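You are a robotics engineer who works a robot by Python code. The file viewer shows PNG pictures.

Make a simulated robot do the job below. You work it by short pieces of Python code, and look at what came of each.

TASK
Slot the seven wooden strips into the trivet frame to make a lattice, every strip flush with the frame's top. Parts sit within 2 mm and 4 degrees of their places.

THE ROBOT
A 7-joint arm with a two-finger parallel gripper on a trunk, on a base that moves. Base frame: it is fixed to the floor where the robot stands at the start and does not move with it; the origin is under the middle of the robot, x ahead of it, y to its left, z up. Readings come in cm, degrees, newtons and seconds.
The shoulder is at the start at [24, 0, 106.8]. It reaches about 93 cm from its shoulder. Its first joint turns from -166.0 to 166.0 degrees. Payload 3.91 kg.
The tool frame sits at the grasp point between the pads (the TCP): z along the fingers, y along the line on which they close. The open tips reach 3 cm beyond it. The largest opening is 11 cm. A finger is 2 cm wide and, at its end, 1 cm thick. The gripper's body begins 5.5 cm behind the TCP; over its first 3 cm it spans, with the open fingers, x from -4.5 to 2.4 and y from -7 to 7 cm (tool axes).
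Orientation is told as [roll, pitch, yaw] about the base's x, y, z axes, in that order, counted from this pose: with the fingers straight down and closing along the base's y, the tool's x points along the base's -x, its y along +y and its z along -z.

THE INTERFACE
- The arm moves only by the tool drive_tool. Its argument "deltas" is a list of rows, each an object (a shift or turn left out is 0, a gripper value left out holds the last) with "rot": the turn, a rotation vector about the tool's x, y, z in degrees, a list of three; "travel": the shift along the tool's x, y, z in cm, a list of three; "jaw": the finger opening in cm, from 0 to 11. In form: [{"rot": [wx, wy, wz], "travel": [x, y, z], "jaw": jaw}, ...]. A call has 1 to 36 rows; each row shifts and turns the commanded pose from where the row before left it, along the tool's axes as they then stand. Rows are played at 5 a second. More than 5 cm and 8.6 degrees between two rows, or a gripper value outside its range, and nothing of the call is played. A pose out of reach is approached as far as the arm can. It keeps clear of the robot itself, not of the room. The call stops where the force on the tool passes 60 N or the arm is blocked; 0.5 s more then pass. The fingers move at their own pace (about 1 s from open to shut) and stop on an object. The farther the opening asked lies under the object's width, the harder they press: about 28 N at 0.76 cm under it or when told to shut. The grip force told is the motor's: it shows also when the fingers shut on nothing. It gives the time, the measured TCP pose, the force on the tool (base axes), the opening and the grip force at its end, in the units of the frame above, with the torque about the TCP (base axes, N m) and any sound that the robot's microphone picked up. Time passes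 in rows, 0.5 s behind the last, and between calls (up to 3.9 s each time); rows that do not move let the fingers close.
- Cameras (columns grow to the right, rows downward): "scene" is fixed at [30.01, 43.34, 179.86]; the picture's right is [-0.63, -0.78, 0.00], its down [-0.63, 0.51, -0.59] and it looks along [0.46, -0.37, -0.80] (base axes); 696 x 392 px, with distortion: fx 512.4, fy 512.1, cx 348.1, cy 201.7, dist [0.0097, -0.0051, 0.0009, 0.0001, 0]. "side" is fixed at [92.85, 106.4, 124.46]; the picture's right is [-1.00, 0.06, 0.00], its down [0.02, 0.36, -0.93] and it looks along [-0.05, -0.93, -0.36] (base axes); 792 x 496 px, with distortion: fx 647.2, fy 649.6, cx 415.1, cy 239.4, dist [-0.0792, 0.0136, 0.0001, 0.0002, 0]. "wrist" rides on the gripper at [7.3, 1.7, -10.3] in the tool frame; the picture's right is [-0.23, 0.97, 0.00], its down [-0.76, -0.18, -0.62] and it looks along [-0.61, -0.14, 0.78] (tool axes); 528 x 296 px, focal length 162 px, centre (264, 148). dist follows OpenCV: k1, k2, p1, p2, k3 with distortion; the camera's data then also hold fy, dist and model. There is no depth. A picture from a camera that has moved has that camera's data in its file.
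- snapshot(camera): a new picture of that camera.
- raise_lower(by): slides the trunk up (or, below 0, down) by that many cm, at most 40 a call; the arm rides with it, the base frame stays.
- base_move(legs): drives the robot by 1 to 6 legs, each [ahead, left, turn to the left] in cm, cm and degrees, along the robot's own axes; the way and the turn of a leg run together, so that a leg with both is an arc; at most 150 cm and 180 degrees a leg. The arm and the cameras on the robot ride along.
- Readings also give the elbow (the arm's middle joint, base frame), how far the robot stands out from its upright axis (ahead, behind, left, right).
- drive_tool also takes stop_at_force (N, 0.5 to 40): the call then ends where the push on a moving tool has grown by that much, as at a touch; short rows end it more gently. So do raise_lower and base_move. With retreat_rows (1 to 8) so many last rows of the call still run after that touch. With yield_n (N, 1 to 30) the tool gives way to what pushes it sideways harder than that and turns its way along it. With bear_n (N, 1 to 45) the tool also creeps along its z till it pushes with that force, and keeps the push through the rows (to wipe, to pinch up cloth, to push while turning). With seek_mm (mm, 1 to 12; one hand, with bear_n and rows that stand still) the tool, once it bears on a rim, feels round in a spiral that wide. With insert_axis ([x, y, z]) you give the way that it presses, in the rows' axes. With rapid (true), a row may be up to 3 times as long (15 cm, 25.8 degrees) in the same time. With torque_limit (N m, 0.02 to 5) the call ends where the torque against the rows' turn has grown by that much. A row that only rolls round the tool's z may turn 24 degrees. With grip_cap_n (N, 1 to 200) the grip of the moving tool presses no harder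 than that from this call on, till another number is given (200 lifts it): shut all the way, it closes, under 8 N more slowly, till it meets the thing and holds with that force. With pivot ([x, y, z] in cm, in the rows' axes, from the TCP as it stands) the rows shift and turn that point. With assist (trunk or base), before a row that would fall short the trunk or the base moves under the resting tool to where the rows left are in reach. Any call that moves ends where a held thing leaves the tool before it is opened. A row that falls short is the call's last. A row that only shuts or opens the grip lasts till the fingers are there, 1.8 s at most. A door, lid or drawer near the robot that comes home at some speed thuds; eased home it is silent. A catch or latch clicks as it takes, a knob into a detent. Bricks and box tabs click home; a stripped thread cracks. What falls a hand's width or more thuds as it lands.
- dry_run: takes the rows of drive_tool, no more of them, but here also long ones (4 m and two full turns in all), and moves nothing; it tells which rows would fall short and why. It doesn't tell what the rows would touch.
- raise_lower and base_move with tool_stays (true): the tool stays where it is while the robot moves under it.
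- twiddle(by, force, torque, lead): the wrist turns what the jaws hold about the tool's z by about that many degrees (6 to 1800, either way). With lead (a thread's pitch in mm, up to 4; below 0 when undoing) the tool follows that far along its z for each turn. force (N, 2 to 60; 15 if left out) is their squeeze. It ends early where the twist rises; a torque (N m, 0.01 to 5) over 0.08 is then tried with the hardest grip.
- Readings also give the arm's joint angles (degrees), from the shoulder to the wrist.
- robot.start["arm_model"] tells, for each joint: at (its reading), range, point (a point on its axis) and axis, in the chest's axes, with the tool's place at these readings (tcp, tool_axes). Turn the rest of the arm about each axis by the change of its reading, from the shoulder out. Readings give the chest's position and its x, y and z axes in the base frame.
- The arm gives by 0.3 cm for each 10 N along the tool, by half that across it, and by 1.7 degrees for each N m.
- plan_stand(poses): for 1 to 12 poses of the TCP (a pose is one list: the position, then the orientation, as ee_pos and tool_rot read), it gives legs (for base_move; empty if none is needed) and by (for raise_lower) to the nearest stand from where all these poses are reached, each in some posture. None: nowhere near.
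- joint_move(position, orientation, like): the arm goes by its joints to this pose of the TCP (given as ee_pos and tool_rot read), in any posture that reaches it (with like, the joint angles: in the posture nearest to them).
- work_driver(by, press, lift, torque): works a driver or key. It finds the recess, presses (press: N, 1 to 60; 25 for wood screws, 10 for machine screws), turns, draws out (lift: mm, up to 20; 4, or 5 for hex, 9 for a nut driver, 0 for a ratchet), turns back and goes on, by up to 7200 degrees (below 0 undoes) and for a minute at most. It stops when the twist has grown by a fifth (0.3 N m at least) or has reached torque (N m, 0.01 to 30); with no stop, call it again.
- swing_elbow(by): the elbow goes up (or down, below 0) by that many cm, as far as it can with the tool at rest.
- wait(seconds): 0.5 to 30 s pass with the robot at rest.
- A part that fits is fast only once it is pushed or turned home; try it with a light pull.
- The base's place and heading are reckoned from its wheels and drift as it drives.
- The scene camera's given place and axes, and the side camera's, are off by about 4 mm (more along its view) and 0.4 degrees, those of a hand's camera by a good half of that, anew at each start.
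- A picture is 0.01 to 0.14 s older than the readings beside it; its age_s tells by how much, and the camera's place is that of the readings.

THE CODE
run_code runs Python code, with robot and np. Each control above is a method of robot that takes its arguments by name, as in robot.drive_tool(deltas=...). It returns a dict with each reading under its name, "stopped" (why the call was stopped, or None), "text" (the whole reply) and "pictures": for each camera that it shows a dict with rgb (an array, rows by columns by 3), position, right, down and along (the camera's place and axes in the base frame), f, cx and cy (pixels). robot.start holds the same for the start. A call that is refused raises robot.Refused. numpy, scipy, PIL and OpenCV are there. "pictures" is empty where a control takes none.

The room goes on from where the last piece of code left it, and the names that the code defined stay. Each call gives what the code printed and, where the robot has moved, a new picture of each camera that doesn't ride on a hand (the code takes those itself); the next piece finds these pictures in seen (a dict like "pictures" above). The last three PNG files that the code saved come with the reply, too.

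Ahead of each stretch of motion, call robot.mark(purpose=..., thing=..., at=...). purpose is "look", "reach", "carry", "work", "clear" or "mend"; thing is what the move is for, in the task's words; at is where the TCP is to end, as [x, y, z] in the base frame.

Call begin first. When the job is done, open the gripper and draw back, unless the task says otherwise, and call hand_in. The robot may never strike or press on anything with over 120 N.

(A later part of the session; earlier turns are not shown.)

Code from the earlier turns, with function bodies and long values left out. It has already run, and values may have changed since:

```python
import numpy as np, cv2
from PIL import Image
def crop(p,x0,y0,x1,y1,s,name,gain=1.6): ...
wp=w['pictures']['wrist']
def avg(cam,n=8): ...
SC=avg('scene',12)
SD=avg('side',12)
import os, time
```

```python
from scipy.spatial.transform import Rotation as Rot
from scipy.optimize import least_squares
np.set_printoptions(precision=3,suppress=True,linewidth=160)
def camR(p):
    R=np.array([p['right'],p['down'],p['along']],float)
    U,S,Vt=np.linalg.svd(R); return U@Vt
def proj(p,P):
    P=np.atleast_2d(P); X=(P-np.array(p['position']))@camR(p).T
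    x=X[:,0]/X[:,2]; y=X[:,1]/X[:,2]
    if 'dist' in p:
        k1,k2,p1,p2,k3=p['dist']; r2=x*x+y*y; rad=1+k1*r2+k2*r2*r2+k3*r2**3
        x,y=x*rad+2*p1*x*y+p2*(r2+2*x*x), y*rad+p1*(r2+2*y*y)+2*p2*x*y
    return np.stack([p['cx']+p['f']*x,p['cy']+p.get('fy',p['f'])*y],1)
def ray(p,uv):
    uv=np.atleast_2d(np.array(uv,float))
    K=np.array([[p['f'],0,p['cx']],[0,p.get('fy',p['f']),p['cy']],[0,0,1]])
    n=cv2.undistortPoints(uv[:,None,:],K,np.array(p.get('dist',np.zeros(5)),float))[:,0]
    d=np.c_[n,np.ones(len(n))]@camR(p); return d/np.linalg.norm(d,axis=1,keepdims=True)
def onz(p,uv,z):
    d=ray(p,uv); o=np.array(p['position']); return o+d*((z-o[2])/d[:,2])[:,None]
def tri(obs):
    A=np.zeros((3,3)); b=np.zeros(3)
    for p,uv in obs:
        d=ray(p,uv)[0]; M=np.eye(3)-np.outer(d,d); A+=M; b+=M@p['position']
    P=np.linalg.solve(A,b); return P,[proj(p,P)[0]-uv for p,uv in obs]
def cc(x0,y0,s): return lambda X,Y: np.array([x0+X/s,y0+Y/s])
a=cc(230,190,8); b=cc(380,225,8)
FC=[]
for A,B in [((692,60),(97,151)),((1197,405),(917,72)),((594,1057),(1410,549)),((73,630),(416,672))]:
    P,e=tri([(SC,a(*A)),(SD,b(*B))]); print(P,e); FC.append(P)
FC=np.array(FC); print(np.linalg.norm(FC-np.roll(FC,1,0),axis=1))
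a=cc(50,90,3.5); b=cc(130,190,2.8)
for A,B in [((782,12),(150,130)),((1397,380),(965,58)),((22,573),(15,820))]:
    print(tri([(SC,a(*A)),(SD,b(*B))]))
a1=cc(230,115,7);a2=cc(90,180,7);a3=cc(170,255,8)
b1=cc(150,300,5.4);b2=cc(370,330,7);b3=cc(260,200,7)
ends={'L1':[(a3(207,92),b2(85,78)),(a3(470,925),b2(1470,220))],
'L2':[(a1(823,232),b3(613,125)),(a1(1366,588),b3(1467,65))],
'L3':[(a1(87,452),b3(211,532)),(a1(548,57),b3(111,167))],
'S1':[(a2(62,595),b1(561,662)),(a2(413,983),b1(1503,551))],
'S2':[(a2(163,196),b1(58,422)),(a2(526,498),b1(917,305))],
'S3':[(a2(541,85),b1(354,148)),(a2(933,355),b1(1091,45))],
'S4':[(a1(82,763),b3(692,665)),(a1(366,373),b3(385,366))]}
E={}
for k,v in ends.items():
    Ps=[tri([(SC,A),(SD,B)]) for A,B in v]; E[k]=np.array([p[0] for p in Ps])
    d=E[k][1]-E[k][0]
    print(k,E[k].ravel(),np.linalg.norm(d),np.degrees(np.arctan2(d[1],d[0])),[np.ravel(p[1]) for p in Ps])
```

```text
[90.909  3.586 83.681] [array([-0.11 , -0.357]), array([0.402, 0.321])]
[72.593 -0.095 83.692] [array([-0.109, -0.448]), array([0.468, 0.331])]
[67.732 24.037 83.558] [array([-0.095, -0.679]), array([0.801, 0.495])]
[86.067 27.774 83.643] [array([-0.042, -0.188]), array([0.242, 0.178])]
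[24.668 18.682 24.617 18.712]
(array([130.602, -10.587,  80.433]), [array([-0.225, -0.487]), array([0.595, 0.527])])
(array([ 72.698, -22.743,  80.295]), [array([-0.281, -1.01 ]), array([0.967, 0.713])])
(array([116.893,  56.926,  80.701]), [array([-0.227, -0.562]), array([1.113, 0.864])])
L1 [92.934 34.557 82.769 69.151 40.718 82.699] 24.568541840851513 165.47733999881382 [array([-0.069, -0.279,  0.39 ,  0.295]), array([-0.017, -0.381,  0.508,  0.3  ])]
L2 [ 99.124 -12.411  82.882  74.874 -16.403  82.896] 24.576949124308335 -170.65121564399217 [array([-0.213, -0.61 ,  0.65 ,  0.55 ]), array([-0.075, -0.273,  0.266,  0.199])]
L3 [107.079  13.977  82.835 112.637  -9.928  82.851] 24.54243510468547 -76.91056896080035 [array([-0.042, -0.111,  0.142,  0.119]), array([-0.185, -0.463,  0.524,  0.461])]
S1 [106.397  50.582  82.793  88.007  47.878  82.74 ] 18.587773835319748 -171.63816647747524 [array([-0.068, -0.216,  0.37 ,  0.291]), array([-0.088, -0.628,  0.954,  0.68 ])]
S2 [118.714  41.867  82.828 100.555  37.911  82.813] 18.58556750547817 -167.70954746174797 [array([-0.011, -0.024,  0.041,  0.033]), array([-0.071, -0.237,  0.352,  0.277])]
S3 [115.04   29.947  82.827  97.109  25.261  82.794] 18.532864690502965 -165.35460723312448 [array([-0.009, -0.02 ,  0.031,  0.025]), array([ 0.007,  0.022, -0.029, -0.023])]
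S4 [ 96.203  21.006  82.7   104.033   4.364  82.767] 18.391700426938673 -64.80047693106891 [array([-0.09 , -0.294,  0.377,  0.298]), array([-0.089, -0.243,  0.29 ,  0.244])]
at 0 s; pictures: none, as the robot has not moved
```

```python
src=r'''
import numpy as np, cv2
from scipy.ndimage import map_coordinates, gaussian_filter
from scipy.spatial import cKDTree
def Rz(a): return Rot.from_euler('z',a,degrees=True).as_matrix()
def poseR(q): return Rot.from_euler('xyz',q[3:6],degrees=True).as_matrix()
def extr(poly,t0,t1):
    # profile (s,z), thickness along y
    E=[];n=len(poly)
    for i in range(n):
        a=poly[i];b=poly[(i+1)%n]
        E+= [[[a[0],t0,a[1]],[b[0],t0,b[1]]],[[a[0],t1,a[1]],[b[0],t1,b[1]]],[[a[0],t0,a[1]],[a[0],t1,a[1]]]]
    return np.array(E,float)
def top_notch(pos,wid,d,ch):
    P=[]
    for p,w in zip(pos,wid):
        P+=[(p-w/2-ch[0],0),(p-w/2,-ch[1]),(p-w/2,-d),(p+w/2,-d),(p+w/2,-ch[1]),(p+w/2+ch[0],0)]
    return P
def segs(a,b,pos,wid):
    x=[a]+[v for p,w in zip(pos,wid) for v in (p-w/2,p+w/2)]+[b]
    return list(zip(x[::2],x[1::2]))
IDX={'L1':2,'L2':1,'L3':0,'S1':3,'S2':1,'S3':2,'S4':0}
def model(name,G,boxes=False):
    # origin: middle of the top; strips: x along the length
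    H=G['H'][0];LU,LV=G['L'];W=G['W'][0];c=G['c'][0];ch=G['ch'];d=G['d'][0];sh=G['sh'][0];B=[]
    if name[0]=='L':
        t=G['tl'][IDX[name]]/2;L=LV/2;wid=G['ts']+G['c'][1]
        if boxes:
            B=[[-L+sh,-t,-H,L-sh,t,-d]]+[[a,-t,-d,b,t,-ch[1]/2] for a,b in segs(-L,L,G['vs'],wid)]+[[a,-t,-d,b,t,0] for a,b in segs(-L,L,G['vs'],wid+2*ch[0])]
            return np.array(B)
        poly=[(-L,0)]+top_notch(G['vs'],wid,G['d'][1],ch)+[(L,0),(L,-d),(L-sh,-d),(L-sh,-H),(-L+sh,-H),(-L+sh,-d),(-L,-d)]
        return extr(poly,-t,t)
    if name[0]=='S':
        t=G['ts'][IDX[name]]/2;L=LU/2;wid=G['tl']+G['c'][2];d2=G['d'][2]
        if boxes:
            return np.array([[-L,-t,-d,L,t,0]]+[[a,-t,-H,b,t,0] for a,b in segs(-L+sh,L-sh,G['us'],wid)])
        poly=[(L,-d),(L,0),(-L,0),(-L,-d),(-L+sh,-d),(-L+sh,-H)]
        for p,w in zip(G['us'],wid): poly+=[(p-w/2,-H),(p-w/2,-d2),(p+w/2,-d2),(p+w/2,-H)]
        poly+=[(L-sh,-H),(L-sh,-d)]
        return extr(poly,-t,t)
    if name=='F':
        U=LU/2;V=LV/2;hb=G['hb'][0];E=[]
        if boxes:
            B=[[-U,-V,-H-hb,U,V,-H]]
            for y0,y1 in((-V,-V+W),(V-W,V)):
                B+=[[-U,y0,-H-hb,U,y1,-d]]+[[a,y0,-H,b,y1,-ch[1]/2] for a,b in segs(-U,U,G['us'],G['tl']+c)]+[[a,y0,-H,b,y1,0] for a,b in segs(-U,U,G['us'],G['tl']+c+2*ch[0])]
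            for x0,x1 in((-U,-U+W),(U-W,U)):
                B+=[[x0,-V,-H-hb,x1,V,-d]]+[[x0,a,-H,x1,b,-ch[1]/2] for a,b in segs(-V,V,G['vs'],G['ts']+c)]+[[x0,a,-H,x1,b,0] for a,b in segs(-V,V,G['vs'],G['ts']+c+2*ch[0])]
            return np.array(B)
        for sw,(A,Bb,pos,wid) in enumerate(((U,V,G['us'],G['tl']+c),(V,U,G['vs'],G['ts']+c))):
            N=top_notch(pos,wid,d,ch);e=[]
            for s in(-1,1):
                for y,l in((s*Bb,A),(s*(Bb-W),A-W)):
                    pl=[(-l,0)]+N+[(l,0)]
                    e+=[[[p[0],y,p[1]],[q[0],y,q[1]]] for p,q in zip(pl[:-1],pl[1:])]
                    e+=[[[-l,y,-H],[l,y,-H]]]
                    if sw==0: e+=[[[k*l,y,0],[k*l,y,-H]] for k in(-1,1)]
                e+=[[[p[0],s*Bb,p[1]],[p[0],s*(Bb-W),p[1]]] for p in N]
            e=np.array(e,float)
            E.append(e[:,:,[1,0,2]] if sw else e)
        return np.concatenate(E)
R0=np.diag([-1.,1,-1])
def toolR(rpy): return Rot.from_euler('xyz',rpy,degrees=True).as_matrix()@R0
def objpose(view,name,G):
    key=view['objs'][name]; q=G[key]; R=poseR(q); t=q[:3]
    if key.startswith('h_'):   # held: pose in the hand (axes: tool axes turned to read like base at yaw 0)
        Rt,tt=handpose(view,G); return Rt@R, tt+Rt@t
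    return R,t
def handpose(view,G):
    Rt=toolR(view['rot'])@R0; tt=np.array(view['pos'],float)
    k='e_'+view['stop']
    if k in G:
        Rt=Rot.from_rotvec(G[k][3:],degrees=True).as_matrix()@Rt; tt=tt+G[k][:3]
    return Rt,tt
def vcam(view,G):
    p=dict(view['pic']); q=G['c_'+view['cam']]
    if view['cam']=='wrist':
        Rt,tt=handpose(view,G)
        R=Rot.from_rotvec(q[3:6],degrees=True).as_matrix()@WR@Rt.T; p['position']=tt+Rt@(WP+q[:3])
    else:
        R=Rot.from_rotvec(q[3:6],degrees=True).as_matrix()@camR(p); pos=np.array(p['position'])+q[:3]
        b=G['base']; Rb=Rz(b[2]); o=np.array([80,14,0.])
        p['position']=o+Rb@(pos-o)+np.array([b[0],b[1],0]); R=R@Rb.T
    p['right'],p['down'],p['along']=R; return p
def hidden(o,P,B,eps=0.012):
    d=P-o; d[np.abs(d)<1e-9]=1e-9
    t0=(B[None,:,:3]+eps-o)/d[:,None]; t1=(B[None,:,3:]-eps-o)/d[:,None]
    tn=np.minimum(t0,t1).max(2); tf=np.maximum(t0,t1).min(2)
    return ((tn<tf)&(tn<1)&(tf>0)).any(1)
def handboxes(w,cam):
    B=[[-1.25,w/2-.15,-3.2,1.25,w/2+1.4,0],[-1.25,-w/2-1.4,-3.2,1.25,-w/2+.15,0],[-1.4,w/2-.15,-1,1.4,w/2+2.4,6],[-1.4,-w/2-2.4,-1,1.4,-w/2+.15,6],[-2.8,-7.6,5.1,5,7.6,12]]
    if cam!='wrist': B+=[[-10,-7.5,7.5,6,7.5,30]]
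    return np.array(B)
def samples(view,G,step=2.0,names=None):
    p=vcam(view,G); o=np.array(p['position']); h,w=p['rgb'].shape[:2]; out=[]
    poses={n:objpose(view,n,G) for n in view['objs']}; BX={n:model(n,G,True) for n in view['objs']}
    for n,(R,t) in poses.items():
        E=model(n,G)@R.T+t
        L=np.linalg.norm(E[:,1]-E[:,0],axis=1)
        ei=[];fr=[]
        za=(E[:,0]-o)@p['along']; zb=(E[:,1]-o)@p['along']
        lp=np.linalg.norm(proj(p,E[:,0])-proj(p,E[:,1]),axis=1)
        for i in range(len(E)):
            if max(za[i],zb[i])<2: continue
            k=int(np.clip(lp[i]/step,1,150)) if min(za[i],zb[i])>2 else 100
            ei+=[i]*k; fr+=list((np.arange(k)+.5)/k)
        if not ei: continue
        ei=np.array(ei);fr=np.array(fr); P=E[ei,0]+(E[ei,1]-E[ei,0])*fr[:,None]
        ok=(P-o)@p['along']>2; uv=proj(p,P); ok&=(uv[:,0]>4)&(uv[:,0]<w-4)&(uv[:,1]>4)&(uv[:,1]<h-4)
        for m,(R2,t2) in poses.items(): ok&=~hidden((o-t2)@R2,(P-t2)@R2,BX[m])
        if 'pos' in view:
            Rt,tt=handpose(view,G); ok&=~hidden((o-tt)@Rt,(P-tt)@Rt,handboxes(view['width'],view['cam']))
        if view.get('mask') is not None:
            ok&=~view['mask'][np.clip(uv[:,1],0,h-1).astype(int),np.clip(uv[:,0],0,w-1).astype(int)]
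        T=proj(p,P+0.01*(E[ei,1]-E[ei,0])/np.maximum(L[ei],1e-6)[:,None])-uv; T/=np.linalg.norm(T,axis=1,keepdims=True)+1e-12
        endd=np.minimum(fr,1-fr)*lp[ei]
        zl=((P-t)@R)[:,2]
        out.append(dict(n=n,ei=ei[ok],fr=fr[ok],uv=uv[ok],T=T[ok],endd=endd[ok],zl=zl[ok]))
    return out
def measure(view,G,r=2.0,names=None,sep=2.2,thr=2.5):
    S=samples(view,G); D=samples(view,G,0.7)
    if not S: return []
    im=view['pic']['rgb'].astype(np.float32); obs=[]
    allu=np.concatenate([s['uv'] for s in D]); allT=np.concatenate([s['T'] for s in D]); tree=cKDTree(allu)
    ks=np.arange(-r-1,r+1.01,0.25)
    for s in S:
        if (names and s['n'] not in names) or len(s['uv'])==0: continue
        uv=s['uv'];T=s['T'];N=np.c_[-T[:,1],T[:,0]]
        lo=np.full(len(uv),-r);hi=np.full(len(uv),r);ok=s['endd']>1.2
        for i,nb in enumerate(tree.query_ball_point(uv,2*r+1)):
            dd=allu[nb]-uv[i]; dn=dd@N[i]; m=(np.abs(dd@T[i])<0.8)&(np.abs(dn)>0.35); dn=dn[m]
            if len(dn):
                if np.abs(dn).min()<sep: ok[i]=False
                if (dn>0).any(): hi[i]=min(r,dn[dn>0].min()/2)
                if (dn<0).any(): lo[i]=max(-r,dn[dn<0].max()/2)
        pr=0
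        for a in(-.7,0,.7):
            Q=uv[:,None]+ks[None,:,None]*N[:,None]+a*T[:,None]-0.5
            pr=pr+cv2.remap(im,Q[...,0].astype(np.float32),Q[...,1].astype(np.float32),cv2.INTER_CUBIC)/3
        g=np.linalg.norm(pr[:,4:]-pr[:,:-4],axis=2); kk=ks[2:-2]
        pk=np.zeros_like(g,bool); pk[:,1:-1]=(g[:,1:-1]>=g[:,:-2])&(g[:,1:-1]>g[:,2:]); pk&=(kk>=lo[:,None])&(kk<=hi[:,None])
        j=np.clip(np.argmax(g*pk,1),1,len(kk)-2); I=np.arange(len(uv)); ok&=pk[I,j]&(g[I,j]>thr)
        den=g[I,j-1]-2*g[I,j]+g[I,j+1]; off=kk[j]+0.25*0.5*(g[I,j-1]-g[I,j+1])/np.where(np.abs(den)<1e-6,-1,den)
        wt=np.clip(g[I,j]/20,0.15,1)
        obs.append(dict(view=view,n=s['n'],ei=s['ei'][ok],fr=s['fr'][ok],N=N[ok],q=(uv+off[:,None]*N)[ok],w=wt[ok]*view.get('wt',1)))
    return [o for o in obs if len(o['ei'])]
def resid1(o,G,cache):
    if o['n'] not in cache: cache[o['n']]=model(o['n'],G)
    k=id(o['view'])
    if k not in cache: cache[k]=vcam(o['view'],G)
    E=cache[o['n']][o['ei']]; R,t=objpose(o['view'],o['n'],G)
    P=(E[:,0]+(E[:,1]-E[:,0])*o['fr'][:,None])@R.T+t
    return ((proj(cache[k],P)-o['q'])*o['N']).sum(1)
def fit(views,G,free,rs=(2.5,1.5,1.0),names=None,extra=None,prior=None,verbose=True,sep=2.2):
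    # free: key -> sigma (0 = fixed); prior: key -> mean (default: present value; cameras, base, e_: 0)
    keys=[(k,i,s) for k,v in free.items() for i,s in enumerate(np.broadcast_to(v,G[k].shape)) if s>0]
    pm={k:(np.zeros_like(G[k]) if k.startswith(('c_','e_','base')) else G[k].copy()) for k in free}; pm.update(prior or {})
    x0=np.array([pm[k][i] for k,i,s in keys]); sg=np.array([s for k,i,s in keys])
    def put(x):
        for (k,i,s),v in zip(keys,x): G[k][i]=v
    for r in rs:
        obs=[o for v in views for o in measure(v,G,r,names,sep)]
        w0=np.concatenate([o['w'] for o in obs])/0.4
        def f(x):
            put(x); c={}; return np.concatenate([resid1(o,G,c) for o in obs])
        def g(x):
            put(x); return np.r_[(x-x0)/sg, extra(G) if extra else []]
        x=np.array([G[k][i] for k,i,s in keys]); f0=f(x); g0=g(x); I=np.eye(len(x))*1e-3
        J=np.stack([(f(x+e)-f0)/1e-3 for e in I],1); Jg=np.stack([(g(x+e)-g0)/1e-3 for e in I],1)
        dx=np.zeros(len(x))
        for it in range(12):
            e=f0+J@dx; cs=max(0.25,r*0.7**it*0.7); w=w0/np.sqrt(1+(e/cs)**2)
            A=np.r_[J*w[:,None],Jg]; dx=-np.linalg.solve(A.T@A,A.T@np.r_[f0*w,g0])
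        e=f(x+dx)
    sd=np.sqrt(np.diag(np.linalg.inv(A.T@A))); SDs={k:np.zeros_like(G[k]) for k in free}
    for (k,i,s),v in zip(keys,sd): SDs[k][i]=v
    if verbose:
        print('n',len(e),'med',np.median(np.abs(e)).round(3))
        for k in free:
            if verbose is True or k in verbose: print(k,G[k],'+-',SDs[k])
    return obs
def overlay(view,G,box,s,name,gain=1.6,obs=None):
    x0,y0,x1,y1=box
    c=cv2.resize(view['pic']['rgb'][y0:y1,x0:x1].astype(np.float32)*gain,None,fx=s,fy=s,interpolation=cv2.INTER_CUBIC); c=np.clip(c,0,255).astype(np.uint8).copy()
    for S in samples(view,G,4/s):
        for u in S['uv']: cv2.circle(c,(int(((u[0]-x0)*s-.5)*16),int(((u[1]-y0)*s-.5)*16)),10,(0,60,255),-1,cv2.LINE_AA,4)
    for o in obs or []:
        if o['view'] is view:
            for u in o['q']: cv2.circle(c,(int(((u[0]-x0)*s-.5)*16),int(((u[1]-y0)*s-.5)*16)),14,(0,255,0),-1,cv2.LINE_AA,4)
    Image.fromarray(c).save(name)
'''
exec(src)
A=lambda *x: np.array(x,float)
G=dict(H=A(2.4),L=A(18.6,24.6),W=A(1.5),c=A(.08,.08,.1),ch=A(.1,.15),d=A(1.2,1.2,1.2),sh=A(1.55),hb=A(.8),tl=A(1.2,1.5,.9),ts=A(.9,1.2,1.5,.9),c_scene=np.zeros(6),c_side=np.zeros(6),c_wrist=np.zeros(6),base=np.zeros(3))
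G['F']=np.r_[FC.mean(0),0,0,11.4]
for k,e in E.items():
    d=e[1]-e[0]; yaw=np.degrees(np.arctan2(d[1],d[0]))+(180 if k=='S3' else 0); G[k]=np.r_[e.mean(0),0,0,yaw]
def onface(p,uv,q,y):
    R=poseR(q); o=(p['position']-q[:3])@R; d=ray(p,uv)@R; return o+d*((y-o[1])/d[:,1])[:,None]
print(onface(SD,[b2(*x) for x in [(79,120),(156,180),(352,160),(399,160),(602,180),(666,190),(905,215),(990,220),(1163,240),(1212,245),(1377,310),(1466,260)]],G['L1'],-.45))
print(onface(SD,[b1(*x) for x in [(564,700),(642,735),(796,715),(857,712),(1040,690),(1114,682),(1269,660),(1313,658),(1441,640),(1508,590)]],G['S1'],-.45))
print(onface(SD,[cc(380,225,8)(*x) for x in [(416,720),(638,675),(685,670),(853,650),(930,635),(1125,610),(1186,605),(1406,600)]],G['F'],12.3))
```

```text
[[-12.347  -0.45   -0.541]
 [-10.932  -0.45   -1.623]
 [ -7.317  -0.45   -0.776]
 [ -6.463  -0.45   -0.675]
 [ -2.807  -0.45   -0.655]
 [ -1.663  -0.45   -0.725]
 [  2.555  -0.45   -0.739]
 [  4.035  -0.45   -0.667]
 [  7.034  -0.45   -0.722]
 [  7.877  -0.45   -0.724]
 [ 10.784  -0.45   -1.698]
 [ 12.189  -0.45   -0.527]]
[[-9.315 -0.45  -0.485]
 [-7.933 -0.45  -1.507]
 [-4.976 -0.45  -1.461]
 [-3.803 -0.45  -1.561]
 [-0.227 -0.45  -1.561]
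 [ 1.235 -0.45  -1.585]
 [ 4.333 -0.45  -1.515]
 [ 5.219 -0.45  -1.599]
 [ 7.825 -0.45  -1.552]
 [ 9.194 -0.45  -0.545]]
[[ 9.379 12.3   -0.912]
 [ 5.386 12.3   -0.575]
 [ 4.528 12.3   -0.591]
 [ 1.427 12.3   -0.61 ]
 [-0.006 12.3   -0.505]
 [-3.703 12.3   -0.494]
 [-4.88  12.3   -0.547]
 [-9.223 12.3   -1.01 ]]
at 0 s; pictures: none, as the robot has not moved
```

```python
G['vs']=A(-6.82,-2.17,3.36,7.52); G['us']=A(-4.33,.58,4.86); G['tl']=A(1.1,1.4,.8); G['ts']=A(.8,1.1,1.4,.8); G['W']=A(1.4); G['sh']=A(1.42); G['L']=A(18.55,24.55)
ALL=['F','L1','L2','L3','S1','S2','S3','S4']
V0=[dict(pic=SC,cam='scene',objs={n:n for n in ALL}),dict(pic=SD,cam='side',objs={n:n for n in ALL})]
def flat(G): return np.array([(G[n][2]-(G['F'][2]-G['hb'][0]))/0.01 for n in ALL[1:]])
free={n:[1,1,1,0,0,3] for n in ALL}; free.update(c_scene=[.4,.4,.4,.4,.4,.4],c_side=[.4,.4,.4,.4,.4,.4],hb=.1)
t=time.time(); fit(V0,G,free,rs=(2,1.5),extra=flat,verbose=False,sep=1.8)
free.update(H=.1,L=.2,W=.1,c=.1,d=.1,sh=.1,tl=.2,ts=.2,us=.3,vs=.3)
obs=fit(V0,G,free,rs=(1.5,1,1),extra=flat,sep=1.8); print(time.time()-t)
overlay(V0[0],G,(90,115,435,385),4.4,'a.png')
overlay(V0[1],G,(260,200,590,390),4.7,'b.png',2)
```

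```text
n 2524 med 0.111
F [79.255 13.867 83.906  0.     0.    11.443] +- [0.261 0.259 0.256 0.    0.    0.194]
L1 [ 80.922  37.541  82.916   0.      0.    165.47 ] +- [0.231 0.233 0.257 0.    0.    0.199]
L2 [  86.912  -14.469   82.917    0.       0.    -170.539] +- [0.324 0.319 0.257 0.    0.    0.225]
L3 [109.852   1.903  82.914   0.      0.    -76.691] +- [0.305 0.306 0.257 0.    0.    0.212]
S1 [  97.103   49.047   82.915    0.       0.    -171.667] +- [0.235 0.238 0.257 0.    0.    0.199]
S2 [ 109.564   39.706   82.915    0.       0.    -167.694] +- [0.254 0.257 0.257 0.    0.    0.204]
S3 [106.011  27.412  82.915   0.      0.     14.72 ] +- [0.26  0.262 0.257 0.    0.    0.213]
S4 [100.034  12.694  82.918   0.      0.    -64.739] +- [0.275 0.276 0.257 0.    0.    0.209]
c_scene [ 0.201  0.258 -0.297 -0.148 -0.166  0.005] +- [0.275 0.286 0.291 0.078 0.134 0.161]
c_side [-0.244 -0.065  0.498  0.193  0.07   0.096] +- [0.292 0.28  0.232 0.027 0.181 0.074]
hb [0.991] +- [0.014]
H [2.351] +- [0.009]
L [18.684 24.647] +- [0.058 0.078]
W [1.381] +- [0.01]
c [0.012 0.042 0.059] +- [0.032 0.025 0.025]
d [1.146 1.211 1.136] +- [0.012 0.024 0.014]
sh [1.418] +- [0.015]
tl [1.107 1.411 0.825] +- [0.02  0.024 0.016]
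ts [0.775 1.101 1.392 0.797] +- [0.015 0.013 0.016 0.01 ]
us [-4.377  0.607  4.864] +- [0.022 0.017 0.024]
vs [-6.85  -2.207  3.348  7.51 ] +- [0.036 0.028 0.026 0.034]
2.530958890914917
at 0 s; pictures: a.png, b.png
```

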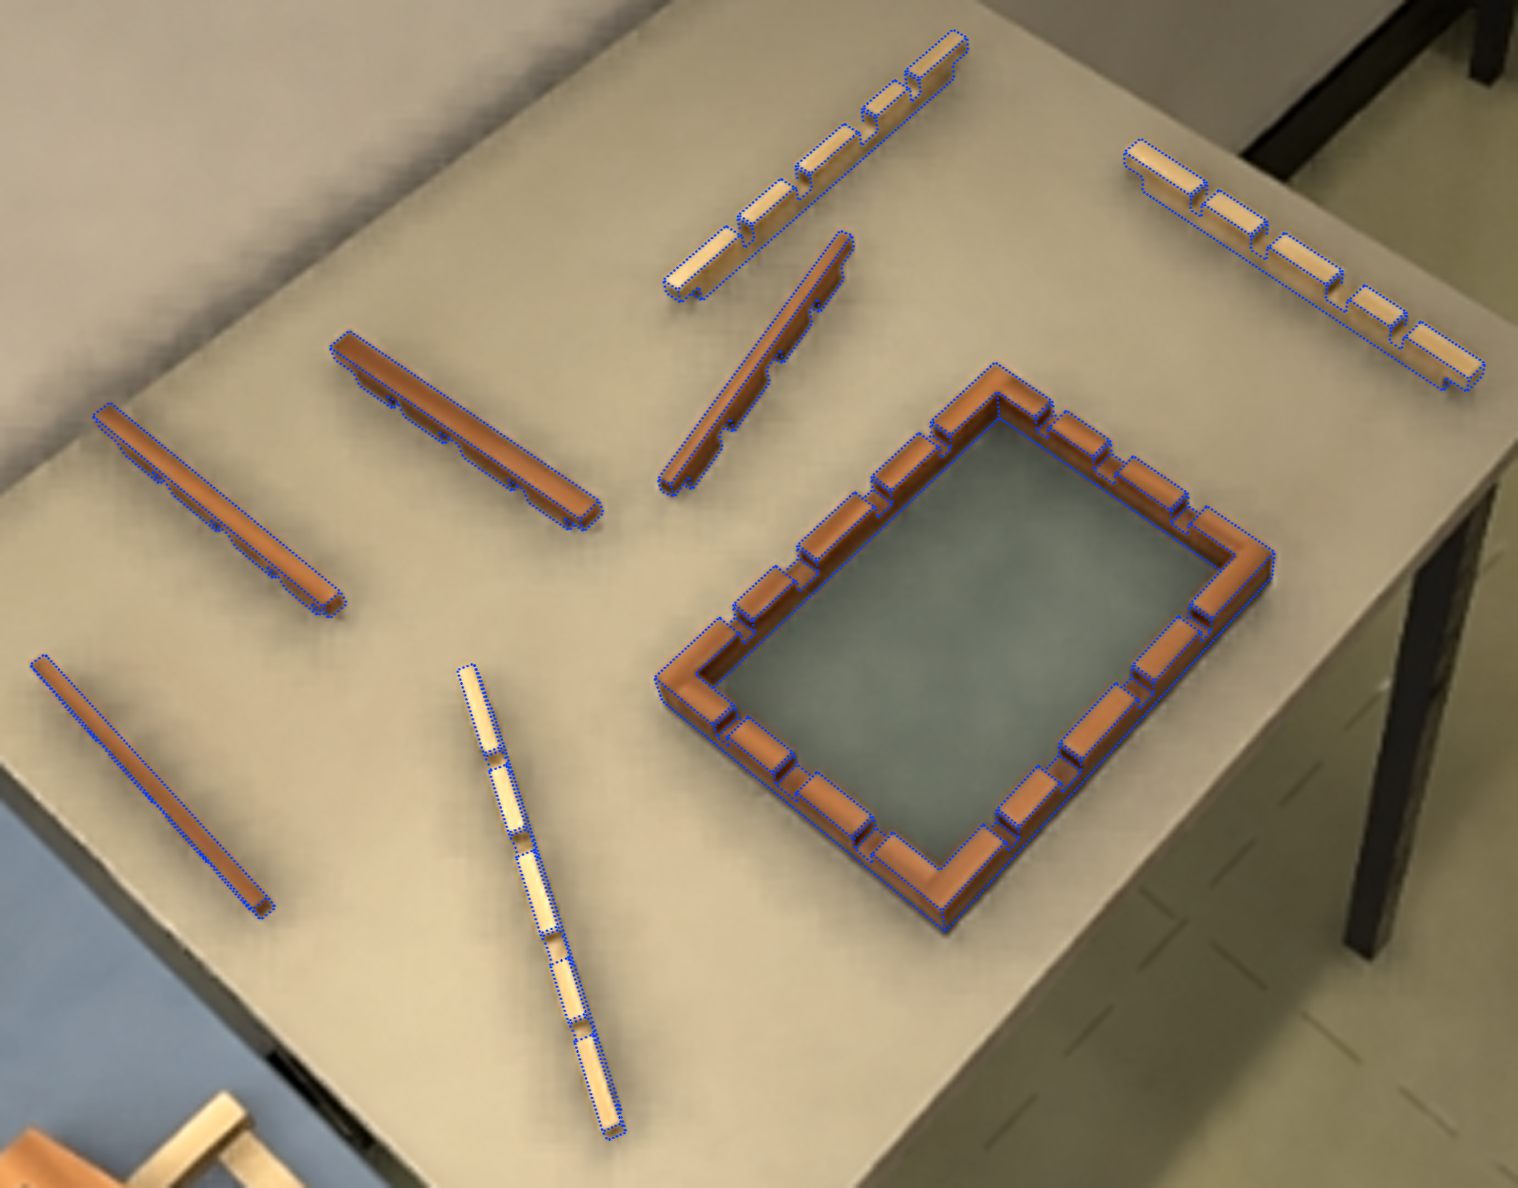

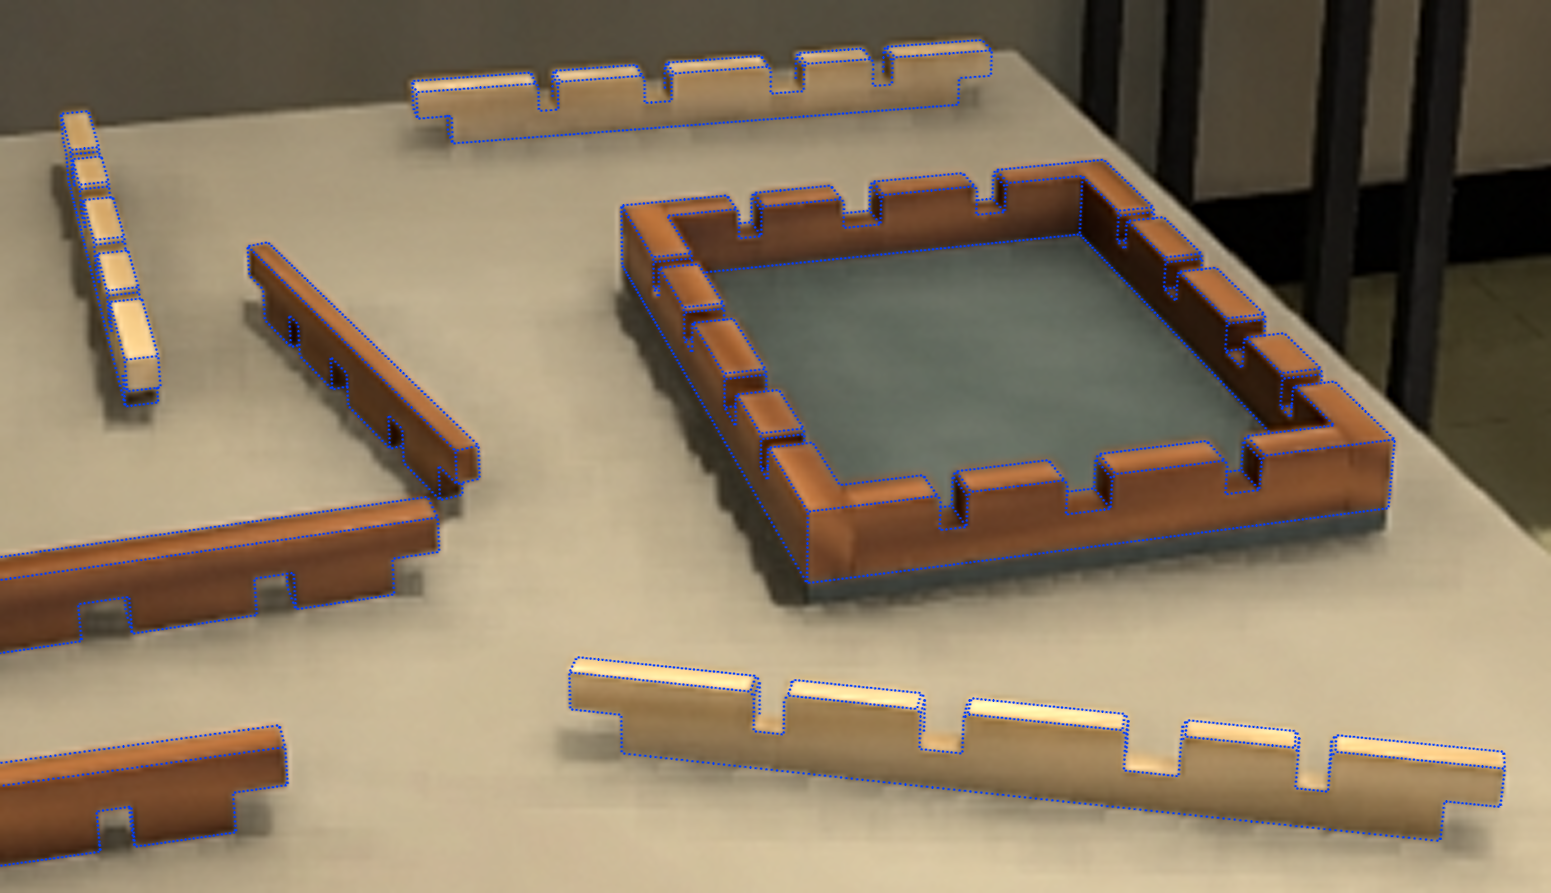

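```python
def slot(n,G=G):
    F=G['F']; R=poseR(F)
    if n[0]=='L': return R@Rz(90), F[:3]+R@A(G['us'][IDX[n]],0,0)
    return R, F[:3]+R@A(0,G['vs'][IDX[n]],0)
plan=[('L2',9.5,-78.6),('L3',-76.7,101.4),('L1',165.5,101.4),('S4',115.3,-168.6),('S1',-171.7,11.4),('S3',14.7,11.4),('S2',12.3,-168.6)]
poses=[]
for n,y0,y1 in plan:
    s=0.5 if n[0]=='L' else -1.95
    poses+=[[*(G[n][:3]+poseR(G[n])@A(s,0,1.2)),0,0,y0],[*(slot(n)[1]+slot(n)[0]@A(s,0,1.2)),0,0,y1]]
print(np.array(poses))
r=robot.plan_stand(poses=[[float(x) for x in p] for p in poses[:10]+poses[12:]]); print(r)
AM=robot.start['arm_model']
def fk(q):
    R=np.eye(3);t=np.zeros(3)
    for a,p,q0,qq in zip(AM['axis'],AM['point'],AM['at'],q):
        Ri=Rot.from_rotvec(np.array(a)/np.linalg.norm(a)*(qq-q0),degrees=True).as_matrix(); t=t+R@(p-Ri@p); R=R@Ri
    return R@np.array(AM['tool_axes']).T, R@AM['tcp']+t
st=robot.start; Rt=toolR(st['tool_rot'])@R0
print((wp['position']-st['ee_pos'])@Rt, camR(wp)@Rt, st['tool_rot'],st['ee_pos'],st['force'])
```

```text
[[  86.419  -14.551   84.117    0.       0.       9.5  ]
 [  79.75    14.478   85.106    0.       0.     -78.6  ]
 [ 109.967    1.417   84.114    0.       0.     -76.7  ]
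 [  74.866   13.489   85.106    0.       0.     101.4  ]
 [  80.438   37.667   84.116    0.       0.     165.5  ]
 [  83.923   15.323   85.106    0.       0.     101.4  ]
 [  99.202   14.457   84.118    0.       0.     115.3  ]
 [  78.703    6.767   85.106    0.       0.    -168.6  ]
 [  99.032   49.33    84.115    0.       0.    -171.7  ]
 [  75.854   20.842   85.106    0.       0.      11.4  ]
 [ 104.125   26.917   84.115    0.       0.      14.7  ]
 [  76.68    16.762   85.106    0.       0.      11.4  ]
 [ 111.469   40.122   84.115    0.       0.      12.3  ]
 [  77.782   11.317   85.106    0.       0.    -168.6  ]]
{'stopped': None, 'text': 'legs: [[30.0, 22.5, 0.0]]\nby: -20.0', 'legs': [[30.0, 22.5, 0.0]], 'by': -20.0, 'pictures': {}}
[-7.243  1.629 10.483] [[ 0.226  0.974  0.002]
 [ 0.763 -0.178  0.621]
 [ 0.606 -0.139 -0.784]] [-0.1, 0.0, -0.1] [45.16, -35.95, 105.68] [0.5, -0.3, 0.4]
at 0 s; pictures: scene, side
```

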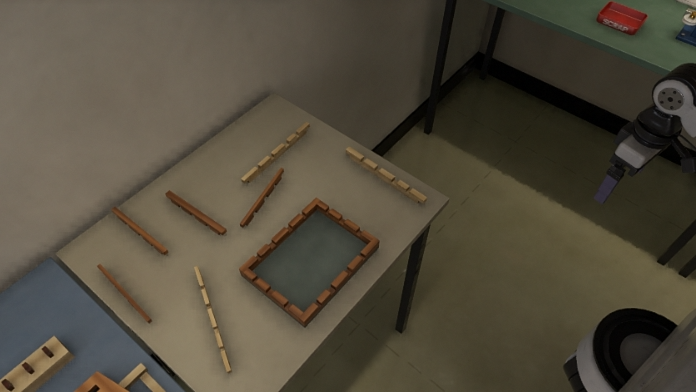

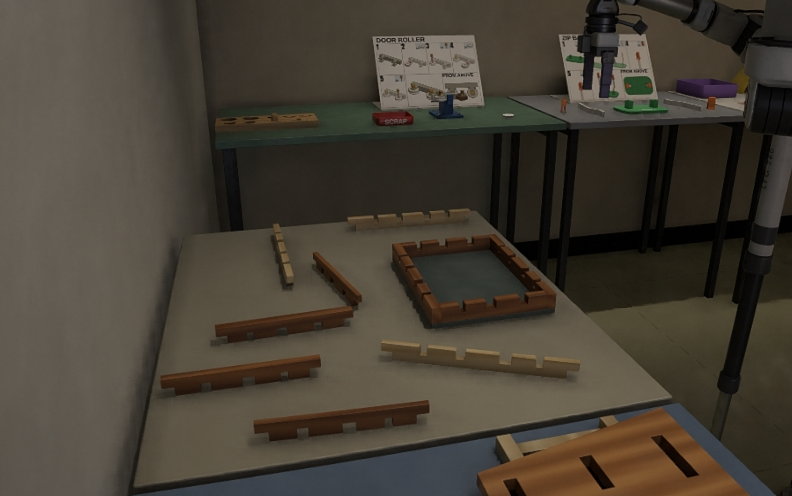

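```python
src2=r'''
from scipy.ndimage import gaussian_filter1d
def P6(pos,yaw,tilt=(0,0)): return np.r_[pos,tilt[0],tilt[1],yaw].astype(float)   # roll,pitch in the hand's own frame; yaw unwrapped
def rows_from(ps,jaws=None):
    rows=[]
    for i,(a,b) in enumerate(zip(ps[:-1],ps[1:])):
        Ra=toolR(a[3:]);Rb=toolR(b[3:])
        r=dict(travel=[float(x) for x in Ra.T@(b[:3]-a[:3])],rot=[float(x) for x in Rot.from_matrix(Ra.T@Rb).as_rotvec(degrees=True)])
        if jaws is not None and jaws[i] is not None: r['jaw']=float(jaws[i])
        rows.append(r)
    return rows
def path(wps,v=3.0,w=7.8,blend=0.7,ramp=2.5,nmin=2):
    W=np.array(wps,float); d=np.diff(W,axis=0)
    T=np.r_[0,np.cumsum(np.maximum(np.maximum(np.linalg.norm(d[:,:3],axis=1)/v,np.linalg.norm(d[:,3:],axis=1)/w),1e-6))]
    tt=np.linspace(0,T[-1],801); Q=np.stack([np.interp(tt,T,W[:,k]) for k in range(6)],1)
    if len(W)>2:
        X=np.r_[2*Q[0]-Q[:0:-1],Q,2*Q[-1]-Q[-2::-1]]; Q=gaussian_filter1d(X,min(blend/T[-1]*800,150),axis=0)[800:1601]
    n=max(nmin,int(np.ceil(T[-1]+ramp))); s=(np.arange(n)+.5); sp=np.minimum(1,np.minimum(s,n-s)/ramp); s=np.r_[0,np.cumsum(sp)]/sp.sum()*T[-1]
    ps=np.stack([np.interp(s,tt,Q[:,k]) for k in range(6)],1); ps[0]=W[0]; ps[-1]=W[-1]; return ps
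LOG=[]
def show(r):
    global last
    last=r; LOG.append((CMD.copy(),{k:v for k,v in r.items() if k!='pictures'}))
    print(' | '.join(l for l in r['text'].split('\n') if not l.startswith(('chest axes','stands out','trunk travel'))))
def go(wps,jaw=None,v=3.0,w=7.8,hold=0,jaw_from=0,blend=0.7,ramp=2.5,nmin=2,**kw):
    global CMD
    ps=path([CMD]+list(wps),v,w,blend,ramp,nmin); n=len(ps)-1
    rows=rows_from(ps,[jaw if i>=jaw_from else None for i in range(n)])+[dict(travel=[0,0,0]) for _ in range(hold)]
    assert len(rows)<=36,len(rows)
    r=robot.drive_tool(deltas=rows,**kw); CMD=ps[-1].copy(); print('cmd',CMD,'rows',len(rows),'stopped:',r['stopped']); show(r); return r
'''
exec(src2)
def test(stand,plan):
    bx,by,h=stand
    tr=lambda p: np.r_[Rz(-h)@(p[:3]-A(bx,by,0)),0,0,p[5]-h]
    cur=P6(st['ee_pos'],0)
    for n,y0,y1 in plan:
        s=0.5 if n[0]=='L' else -1.95
        a=P6(G[n][:3]+poseR(G[n])@A(s,0,1.2),y0); b=P6(slot(n)[1]+slot(n)[0]@A(s,0,1.2),y1); up=A(0,0,8,0,0,0)
        ps=[cur,(cur+tr(a+up))/2]+[tr(p) for p in (a+up,a,a+up,(a+b)/2+up,b+up,b)]
        r=robot.dry_run(deltas=rows_from(ps)); print(n,r['text'])
plan=[('L2',9.5,-78.6),('L3',-76.7,101.4),('L1',165.5,101.4),('S4',115.3,191.4),('S1',188.3,11.4),('S3',14.7,11.4),('S2',12.3,191.4)]
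test((26,12,12),plan)
```

```text
L2 every row is in reach
L3 would fall short: row 6, 7 (row 6: joint 4 at its end (1 is at the shoulder); short by 0.9 cm and 4.0 degrees; the last pose is in reach with the trunk moved by -15.0 cm; with assist the robot looks for a place from which the rows are in reach)
L1 every row is in reach
S4 every row is in reach
S1 would fall short: row 7 (row 7: joint 4 at its end (1 is at the shoulder); short by 6.1 cm and 0.0 degrees; the last pose is in reach with the trunk moved by 5.0 cm; with assist the robot looks for a place from which the rows are in reach)
S3 every row is in reach
S2 every row is in reach
at 0 s; pictures: scene, side
```

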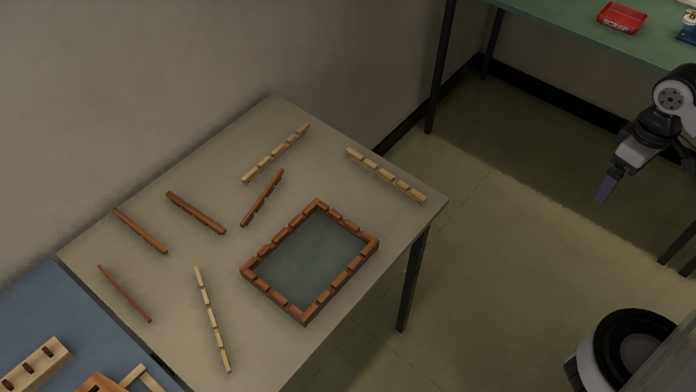

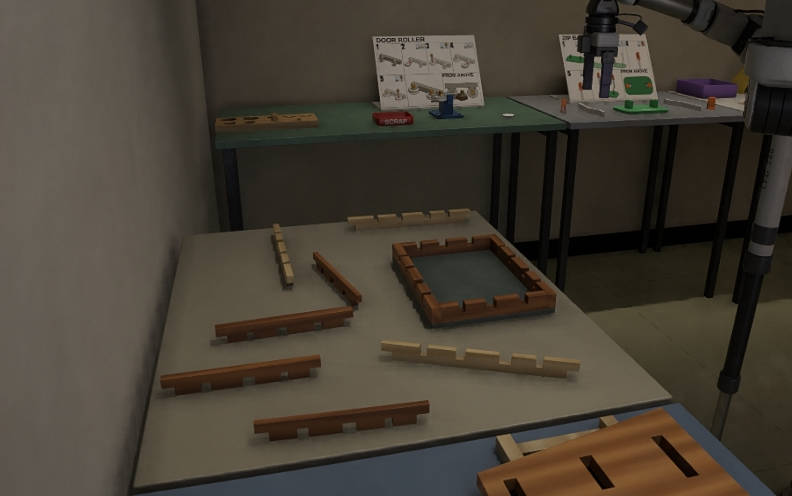

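```python
for j4 in (2,10,20,30,45,60,90,112,130,140,147):
    q=np.array(AM['at']); q[3]=j4; R,t=fk(q); print(j4,np.linalg.norm(t-20.5*R[:,2]-A(10,0,0)))
for s in [(22,14,12),(23,16,12)]:
    print(s); test(s,plan)
```

```text
2 72.11695286085164
10 72.3452832481475
20 72.1350839830546
30 71.37589317364838
45 69.22151926205703
60 65.88274596700434
90 55.899798513056375
112 46.10881014464444
130 36.8194736688768
140 31.251356726891
147 27.209561491026527
(22, 14, 12)
L2 every row is in reach
L3 every row is in reach
L1 every row is in reach
S4 every row is in reach
S1 every row is in reach
S3 every row is in reach
S2 every row is in reach
(23, 16, 12)
L2 every row is in reach
L3 every row is in reach
L1 every row is in reach
S4 every row is in reach
S1 every row is in reach
S3 every row is in reach
S2 every row is in reach
at 0 s; pictures: scene, side
```

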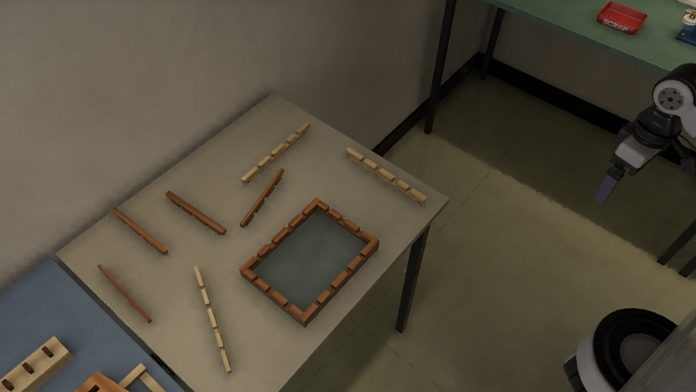

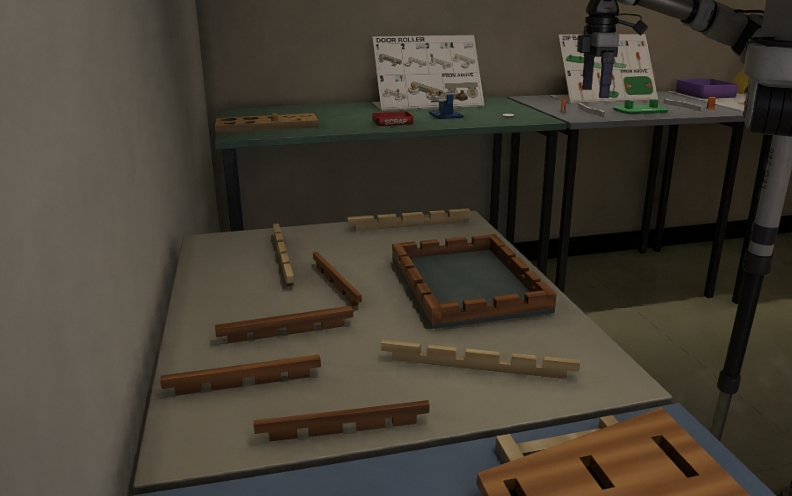

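```python
test((21.6,19,0),plan)
robot.mark(purpose='reach',thing='thick long wooden strip',at=[66.7,-17.0,105.7])
CMD=P6(st['ee_pos'],0)
r=robot.base_move(legs=[[21.6,19,0]]); show(r); print(r['chest axes'])
W1=avg('wrist',4); print({a:b for a,b in W1.items() if a!='rgb'})
Rt=toolR(r['tool_rot'])@R0; print((W1['position']-r['ee_pos'])@Rt, camR(W1)@Rt)
crop(W1,0,0,528,296,2.5,'a.png',1.4)
```

```text
L2 every row is in reach
L3 every row is in reach
L1 every row is in reach
S4 every row is in reach
S1 every row is in reach
S3 every row is in reach
S2 every row is in reach
t: 3.1 | ee_pos: [66.71, -16.88, 105.89] | tool_rot: [-0.1, 0.0, -0.2] | force: [-0.3, 0.5, -0.1] | moment: [0.01, 0.01, -0.02] | width: 10.99 | gripper_force: 0.0 | joint angles: [114.7, 95.8, -63.7, 112.3, 106.3, -111.7, 2.1] | elbow: [33.53, -14.56, 111.7] | robot x, y, heading: [21.85, 19.43, -0.3] | chest position: [35.68, 19.1, 106.84]
[[1.0, -0.0029, -0.0002], [0.0029, 1.0, -0.0001], [0.0002, 0.0001, 1.0]]
{'position': array([ 59.32, -15.23, 116.16]), 'right': array([0.232, 0.973, 0.001]), 'down': array([ 0.761, -0.182,  0.623]), 'along': array([ 0.606, -0.144, -0.782]), 'f': 161.7, 'cx': 264.0, 'cy': 148.0, 'age_s': 0.024, 'sd': 2.8568902015686035}
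[-7.396  1.606 10.273] [[ 0.228  0.974  0.003]
 [ 0.762 -0.18   0.622]
 [ 0.607 -0.14  -0.783]]
at 3 s; pictures: scene, side, a.png
```

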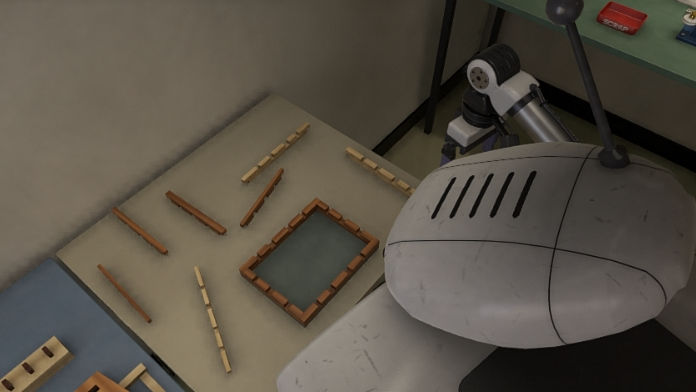

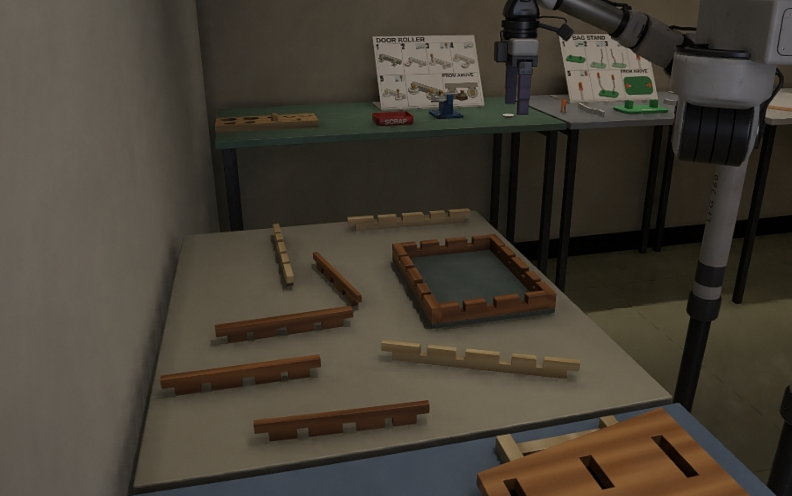

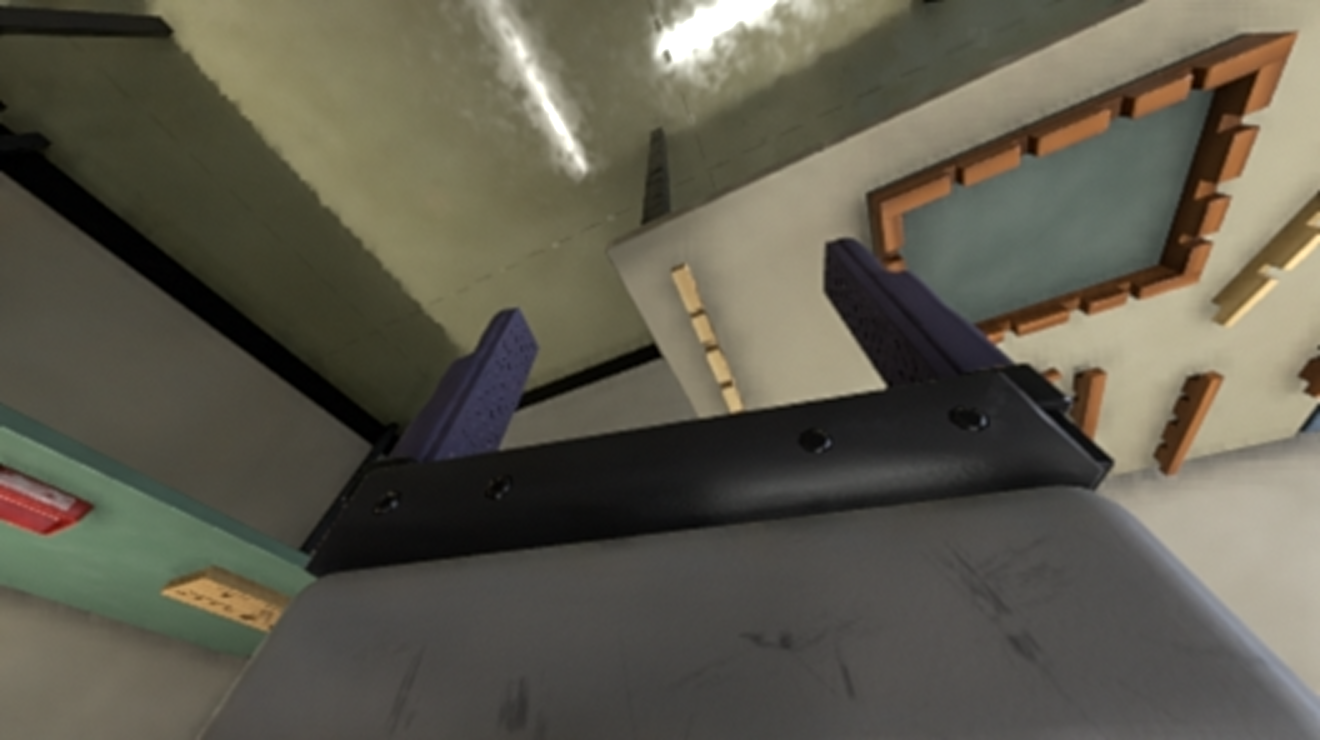

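```python
print(st['chest axes'])
Rt0=np.array(AM['tool_axes']).T@R0
WR=camR(wp)@Rt0; u_,_,v_=np.linalg.svd(WR); WR=u_@v_; WP=A(-7.3,1.7,10.3); print(WR)
def pmask(shape,poly,s=1):
    m=np.zeros(shape,np.uint8); cv2.fillPoly(m,[np.int32(np.array(poly)/s)],1); return cv2.dilate(m,np.ones((9,9),np.uint8))>0
MW=pmask((296,528),[(195,740),(315,575),(303,550),(370,458),(1022,364),(1115,462),(1098,490),(1320,720),(1320,740)],2.5)
MS=pmask((392,696),[(275,392),(278,372),(384,280),(383,240),(400,205),(440,165),(696,130),(696,392)])
def handfrom(p):
    Rt=camR(p).T@WR; return np.array(p['position'])-Rt@WP, Rot.from_matrix(Rt).as_euler('xyz',degrees=True)
OBJ={n:n for n in ALL}; STOPS={}
def stop(name,n=6,fixed=True):
    W=avg('wrist',n); pos,rot=handfrom(W)
    b=dict(pos=pos,rot=rot,width=last['width'],stop=name,objs=dict(OBJ),cmd=CMD.copy())
    vs=[dict(b,pic=W,cam='wrist',mask=MW)]
    if fixed: vs+=[dict(b,pic=avg('scene',3),cam='scene',mask=MS),dict(b,pic=avg('side',3),cam='side')]
    STOPS[name]=vs; G['e_'+name]=np.zeros(6); d=np.r_[pos,rot]-CMD; d[5]=(d[5]+180)%360-180
    print('hand',pos,rot,'minus cmd',d); return vs
v=stop('b')
CMD=np.r_[v[0]['pos'],v[0]['rot']]
overlay(v[0],G,(230,0,528,200),5,'a.png',1.3)
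```

```text
[[1.0, 0.0, 0.0], [0.0, 1.0, 0.0], [0.0, 0.0, 1.0]]
[[ 0.226  0.974  0.   ]
 [ 0.763 -0.177  0.622]
 [ 0.606 -0.141 -0.783]]
hand [ 66.625 -16.965 105.869] [ 0.031 -0.081 -0.321] minus cmd [21.465 18.985  0.189  0.031 -0.081 -0.321]
at 3 s; pictures: a.png
```

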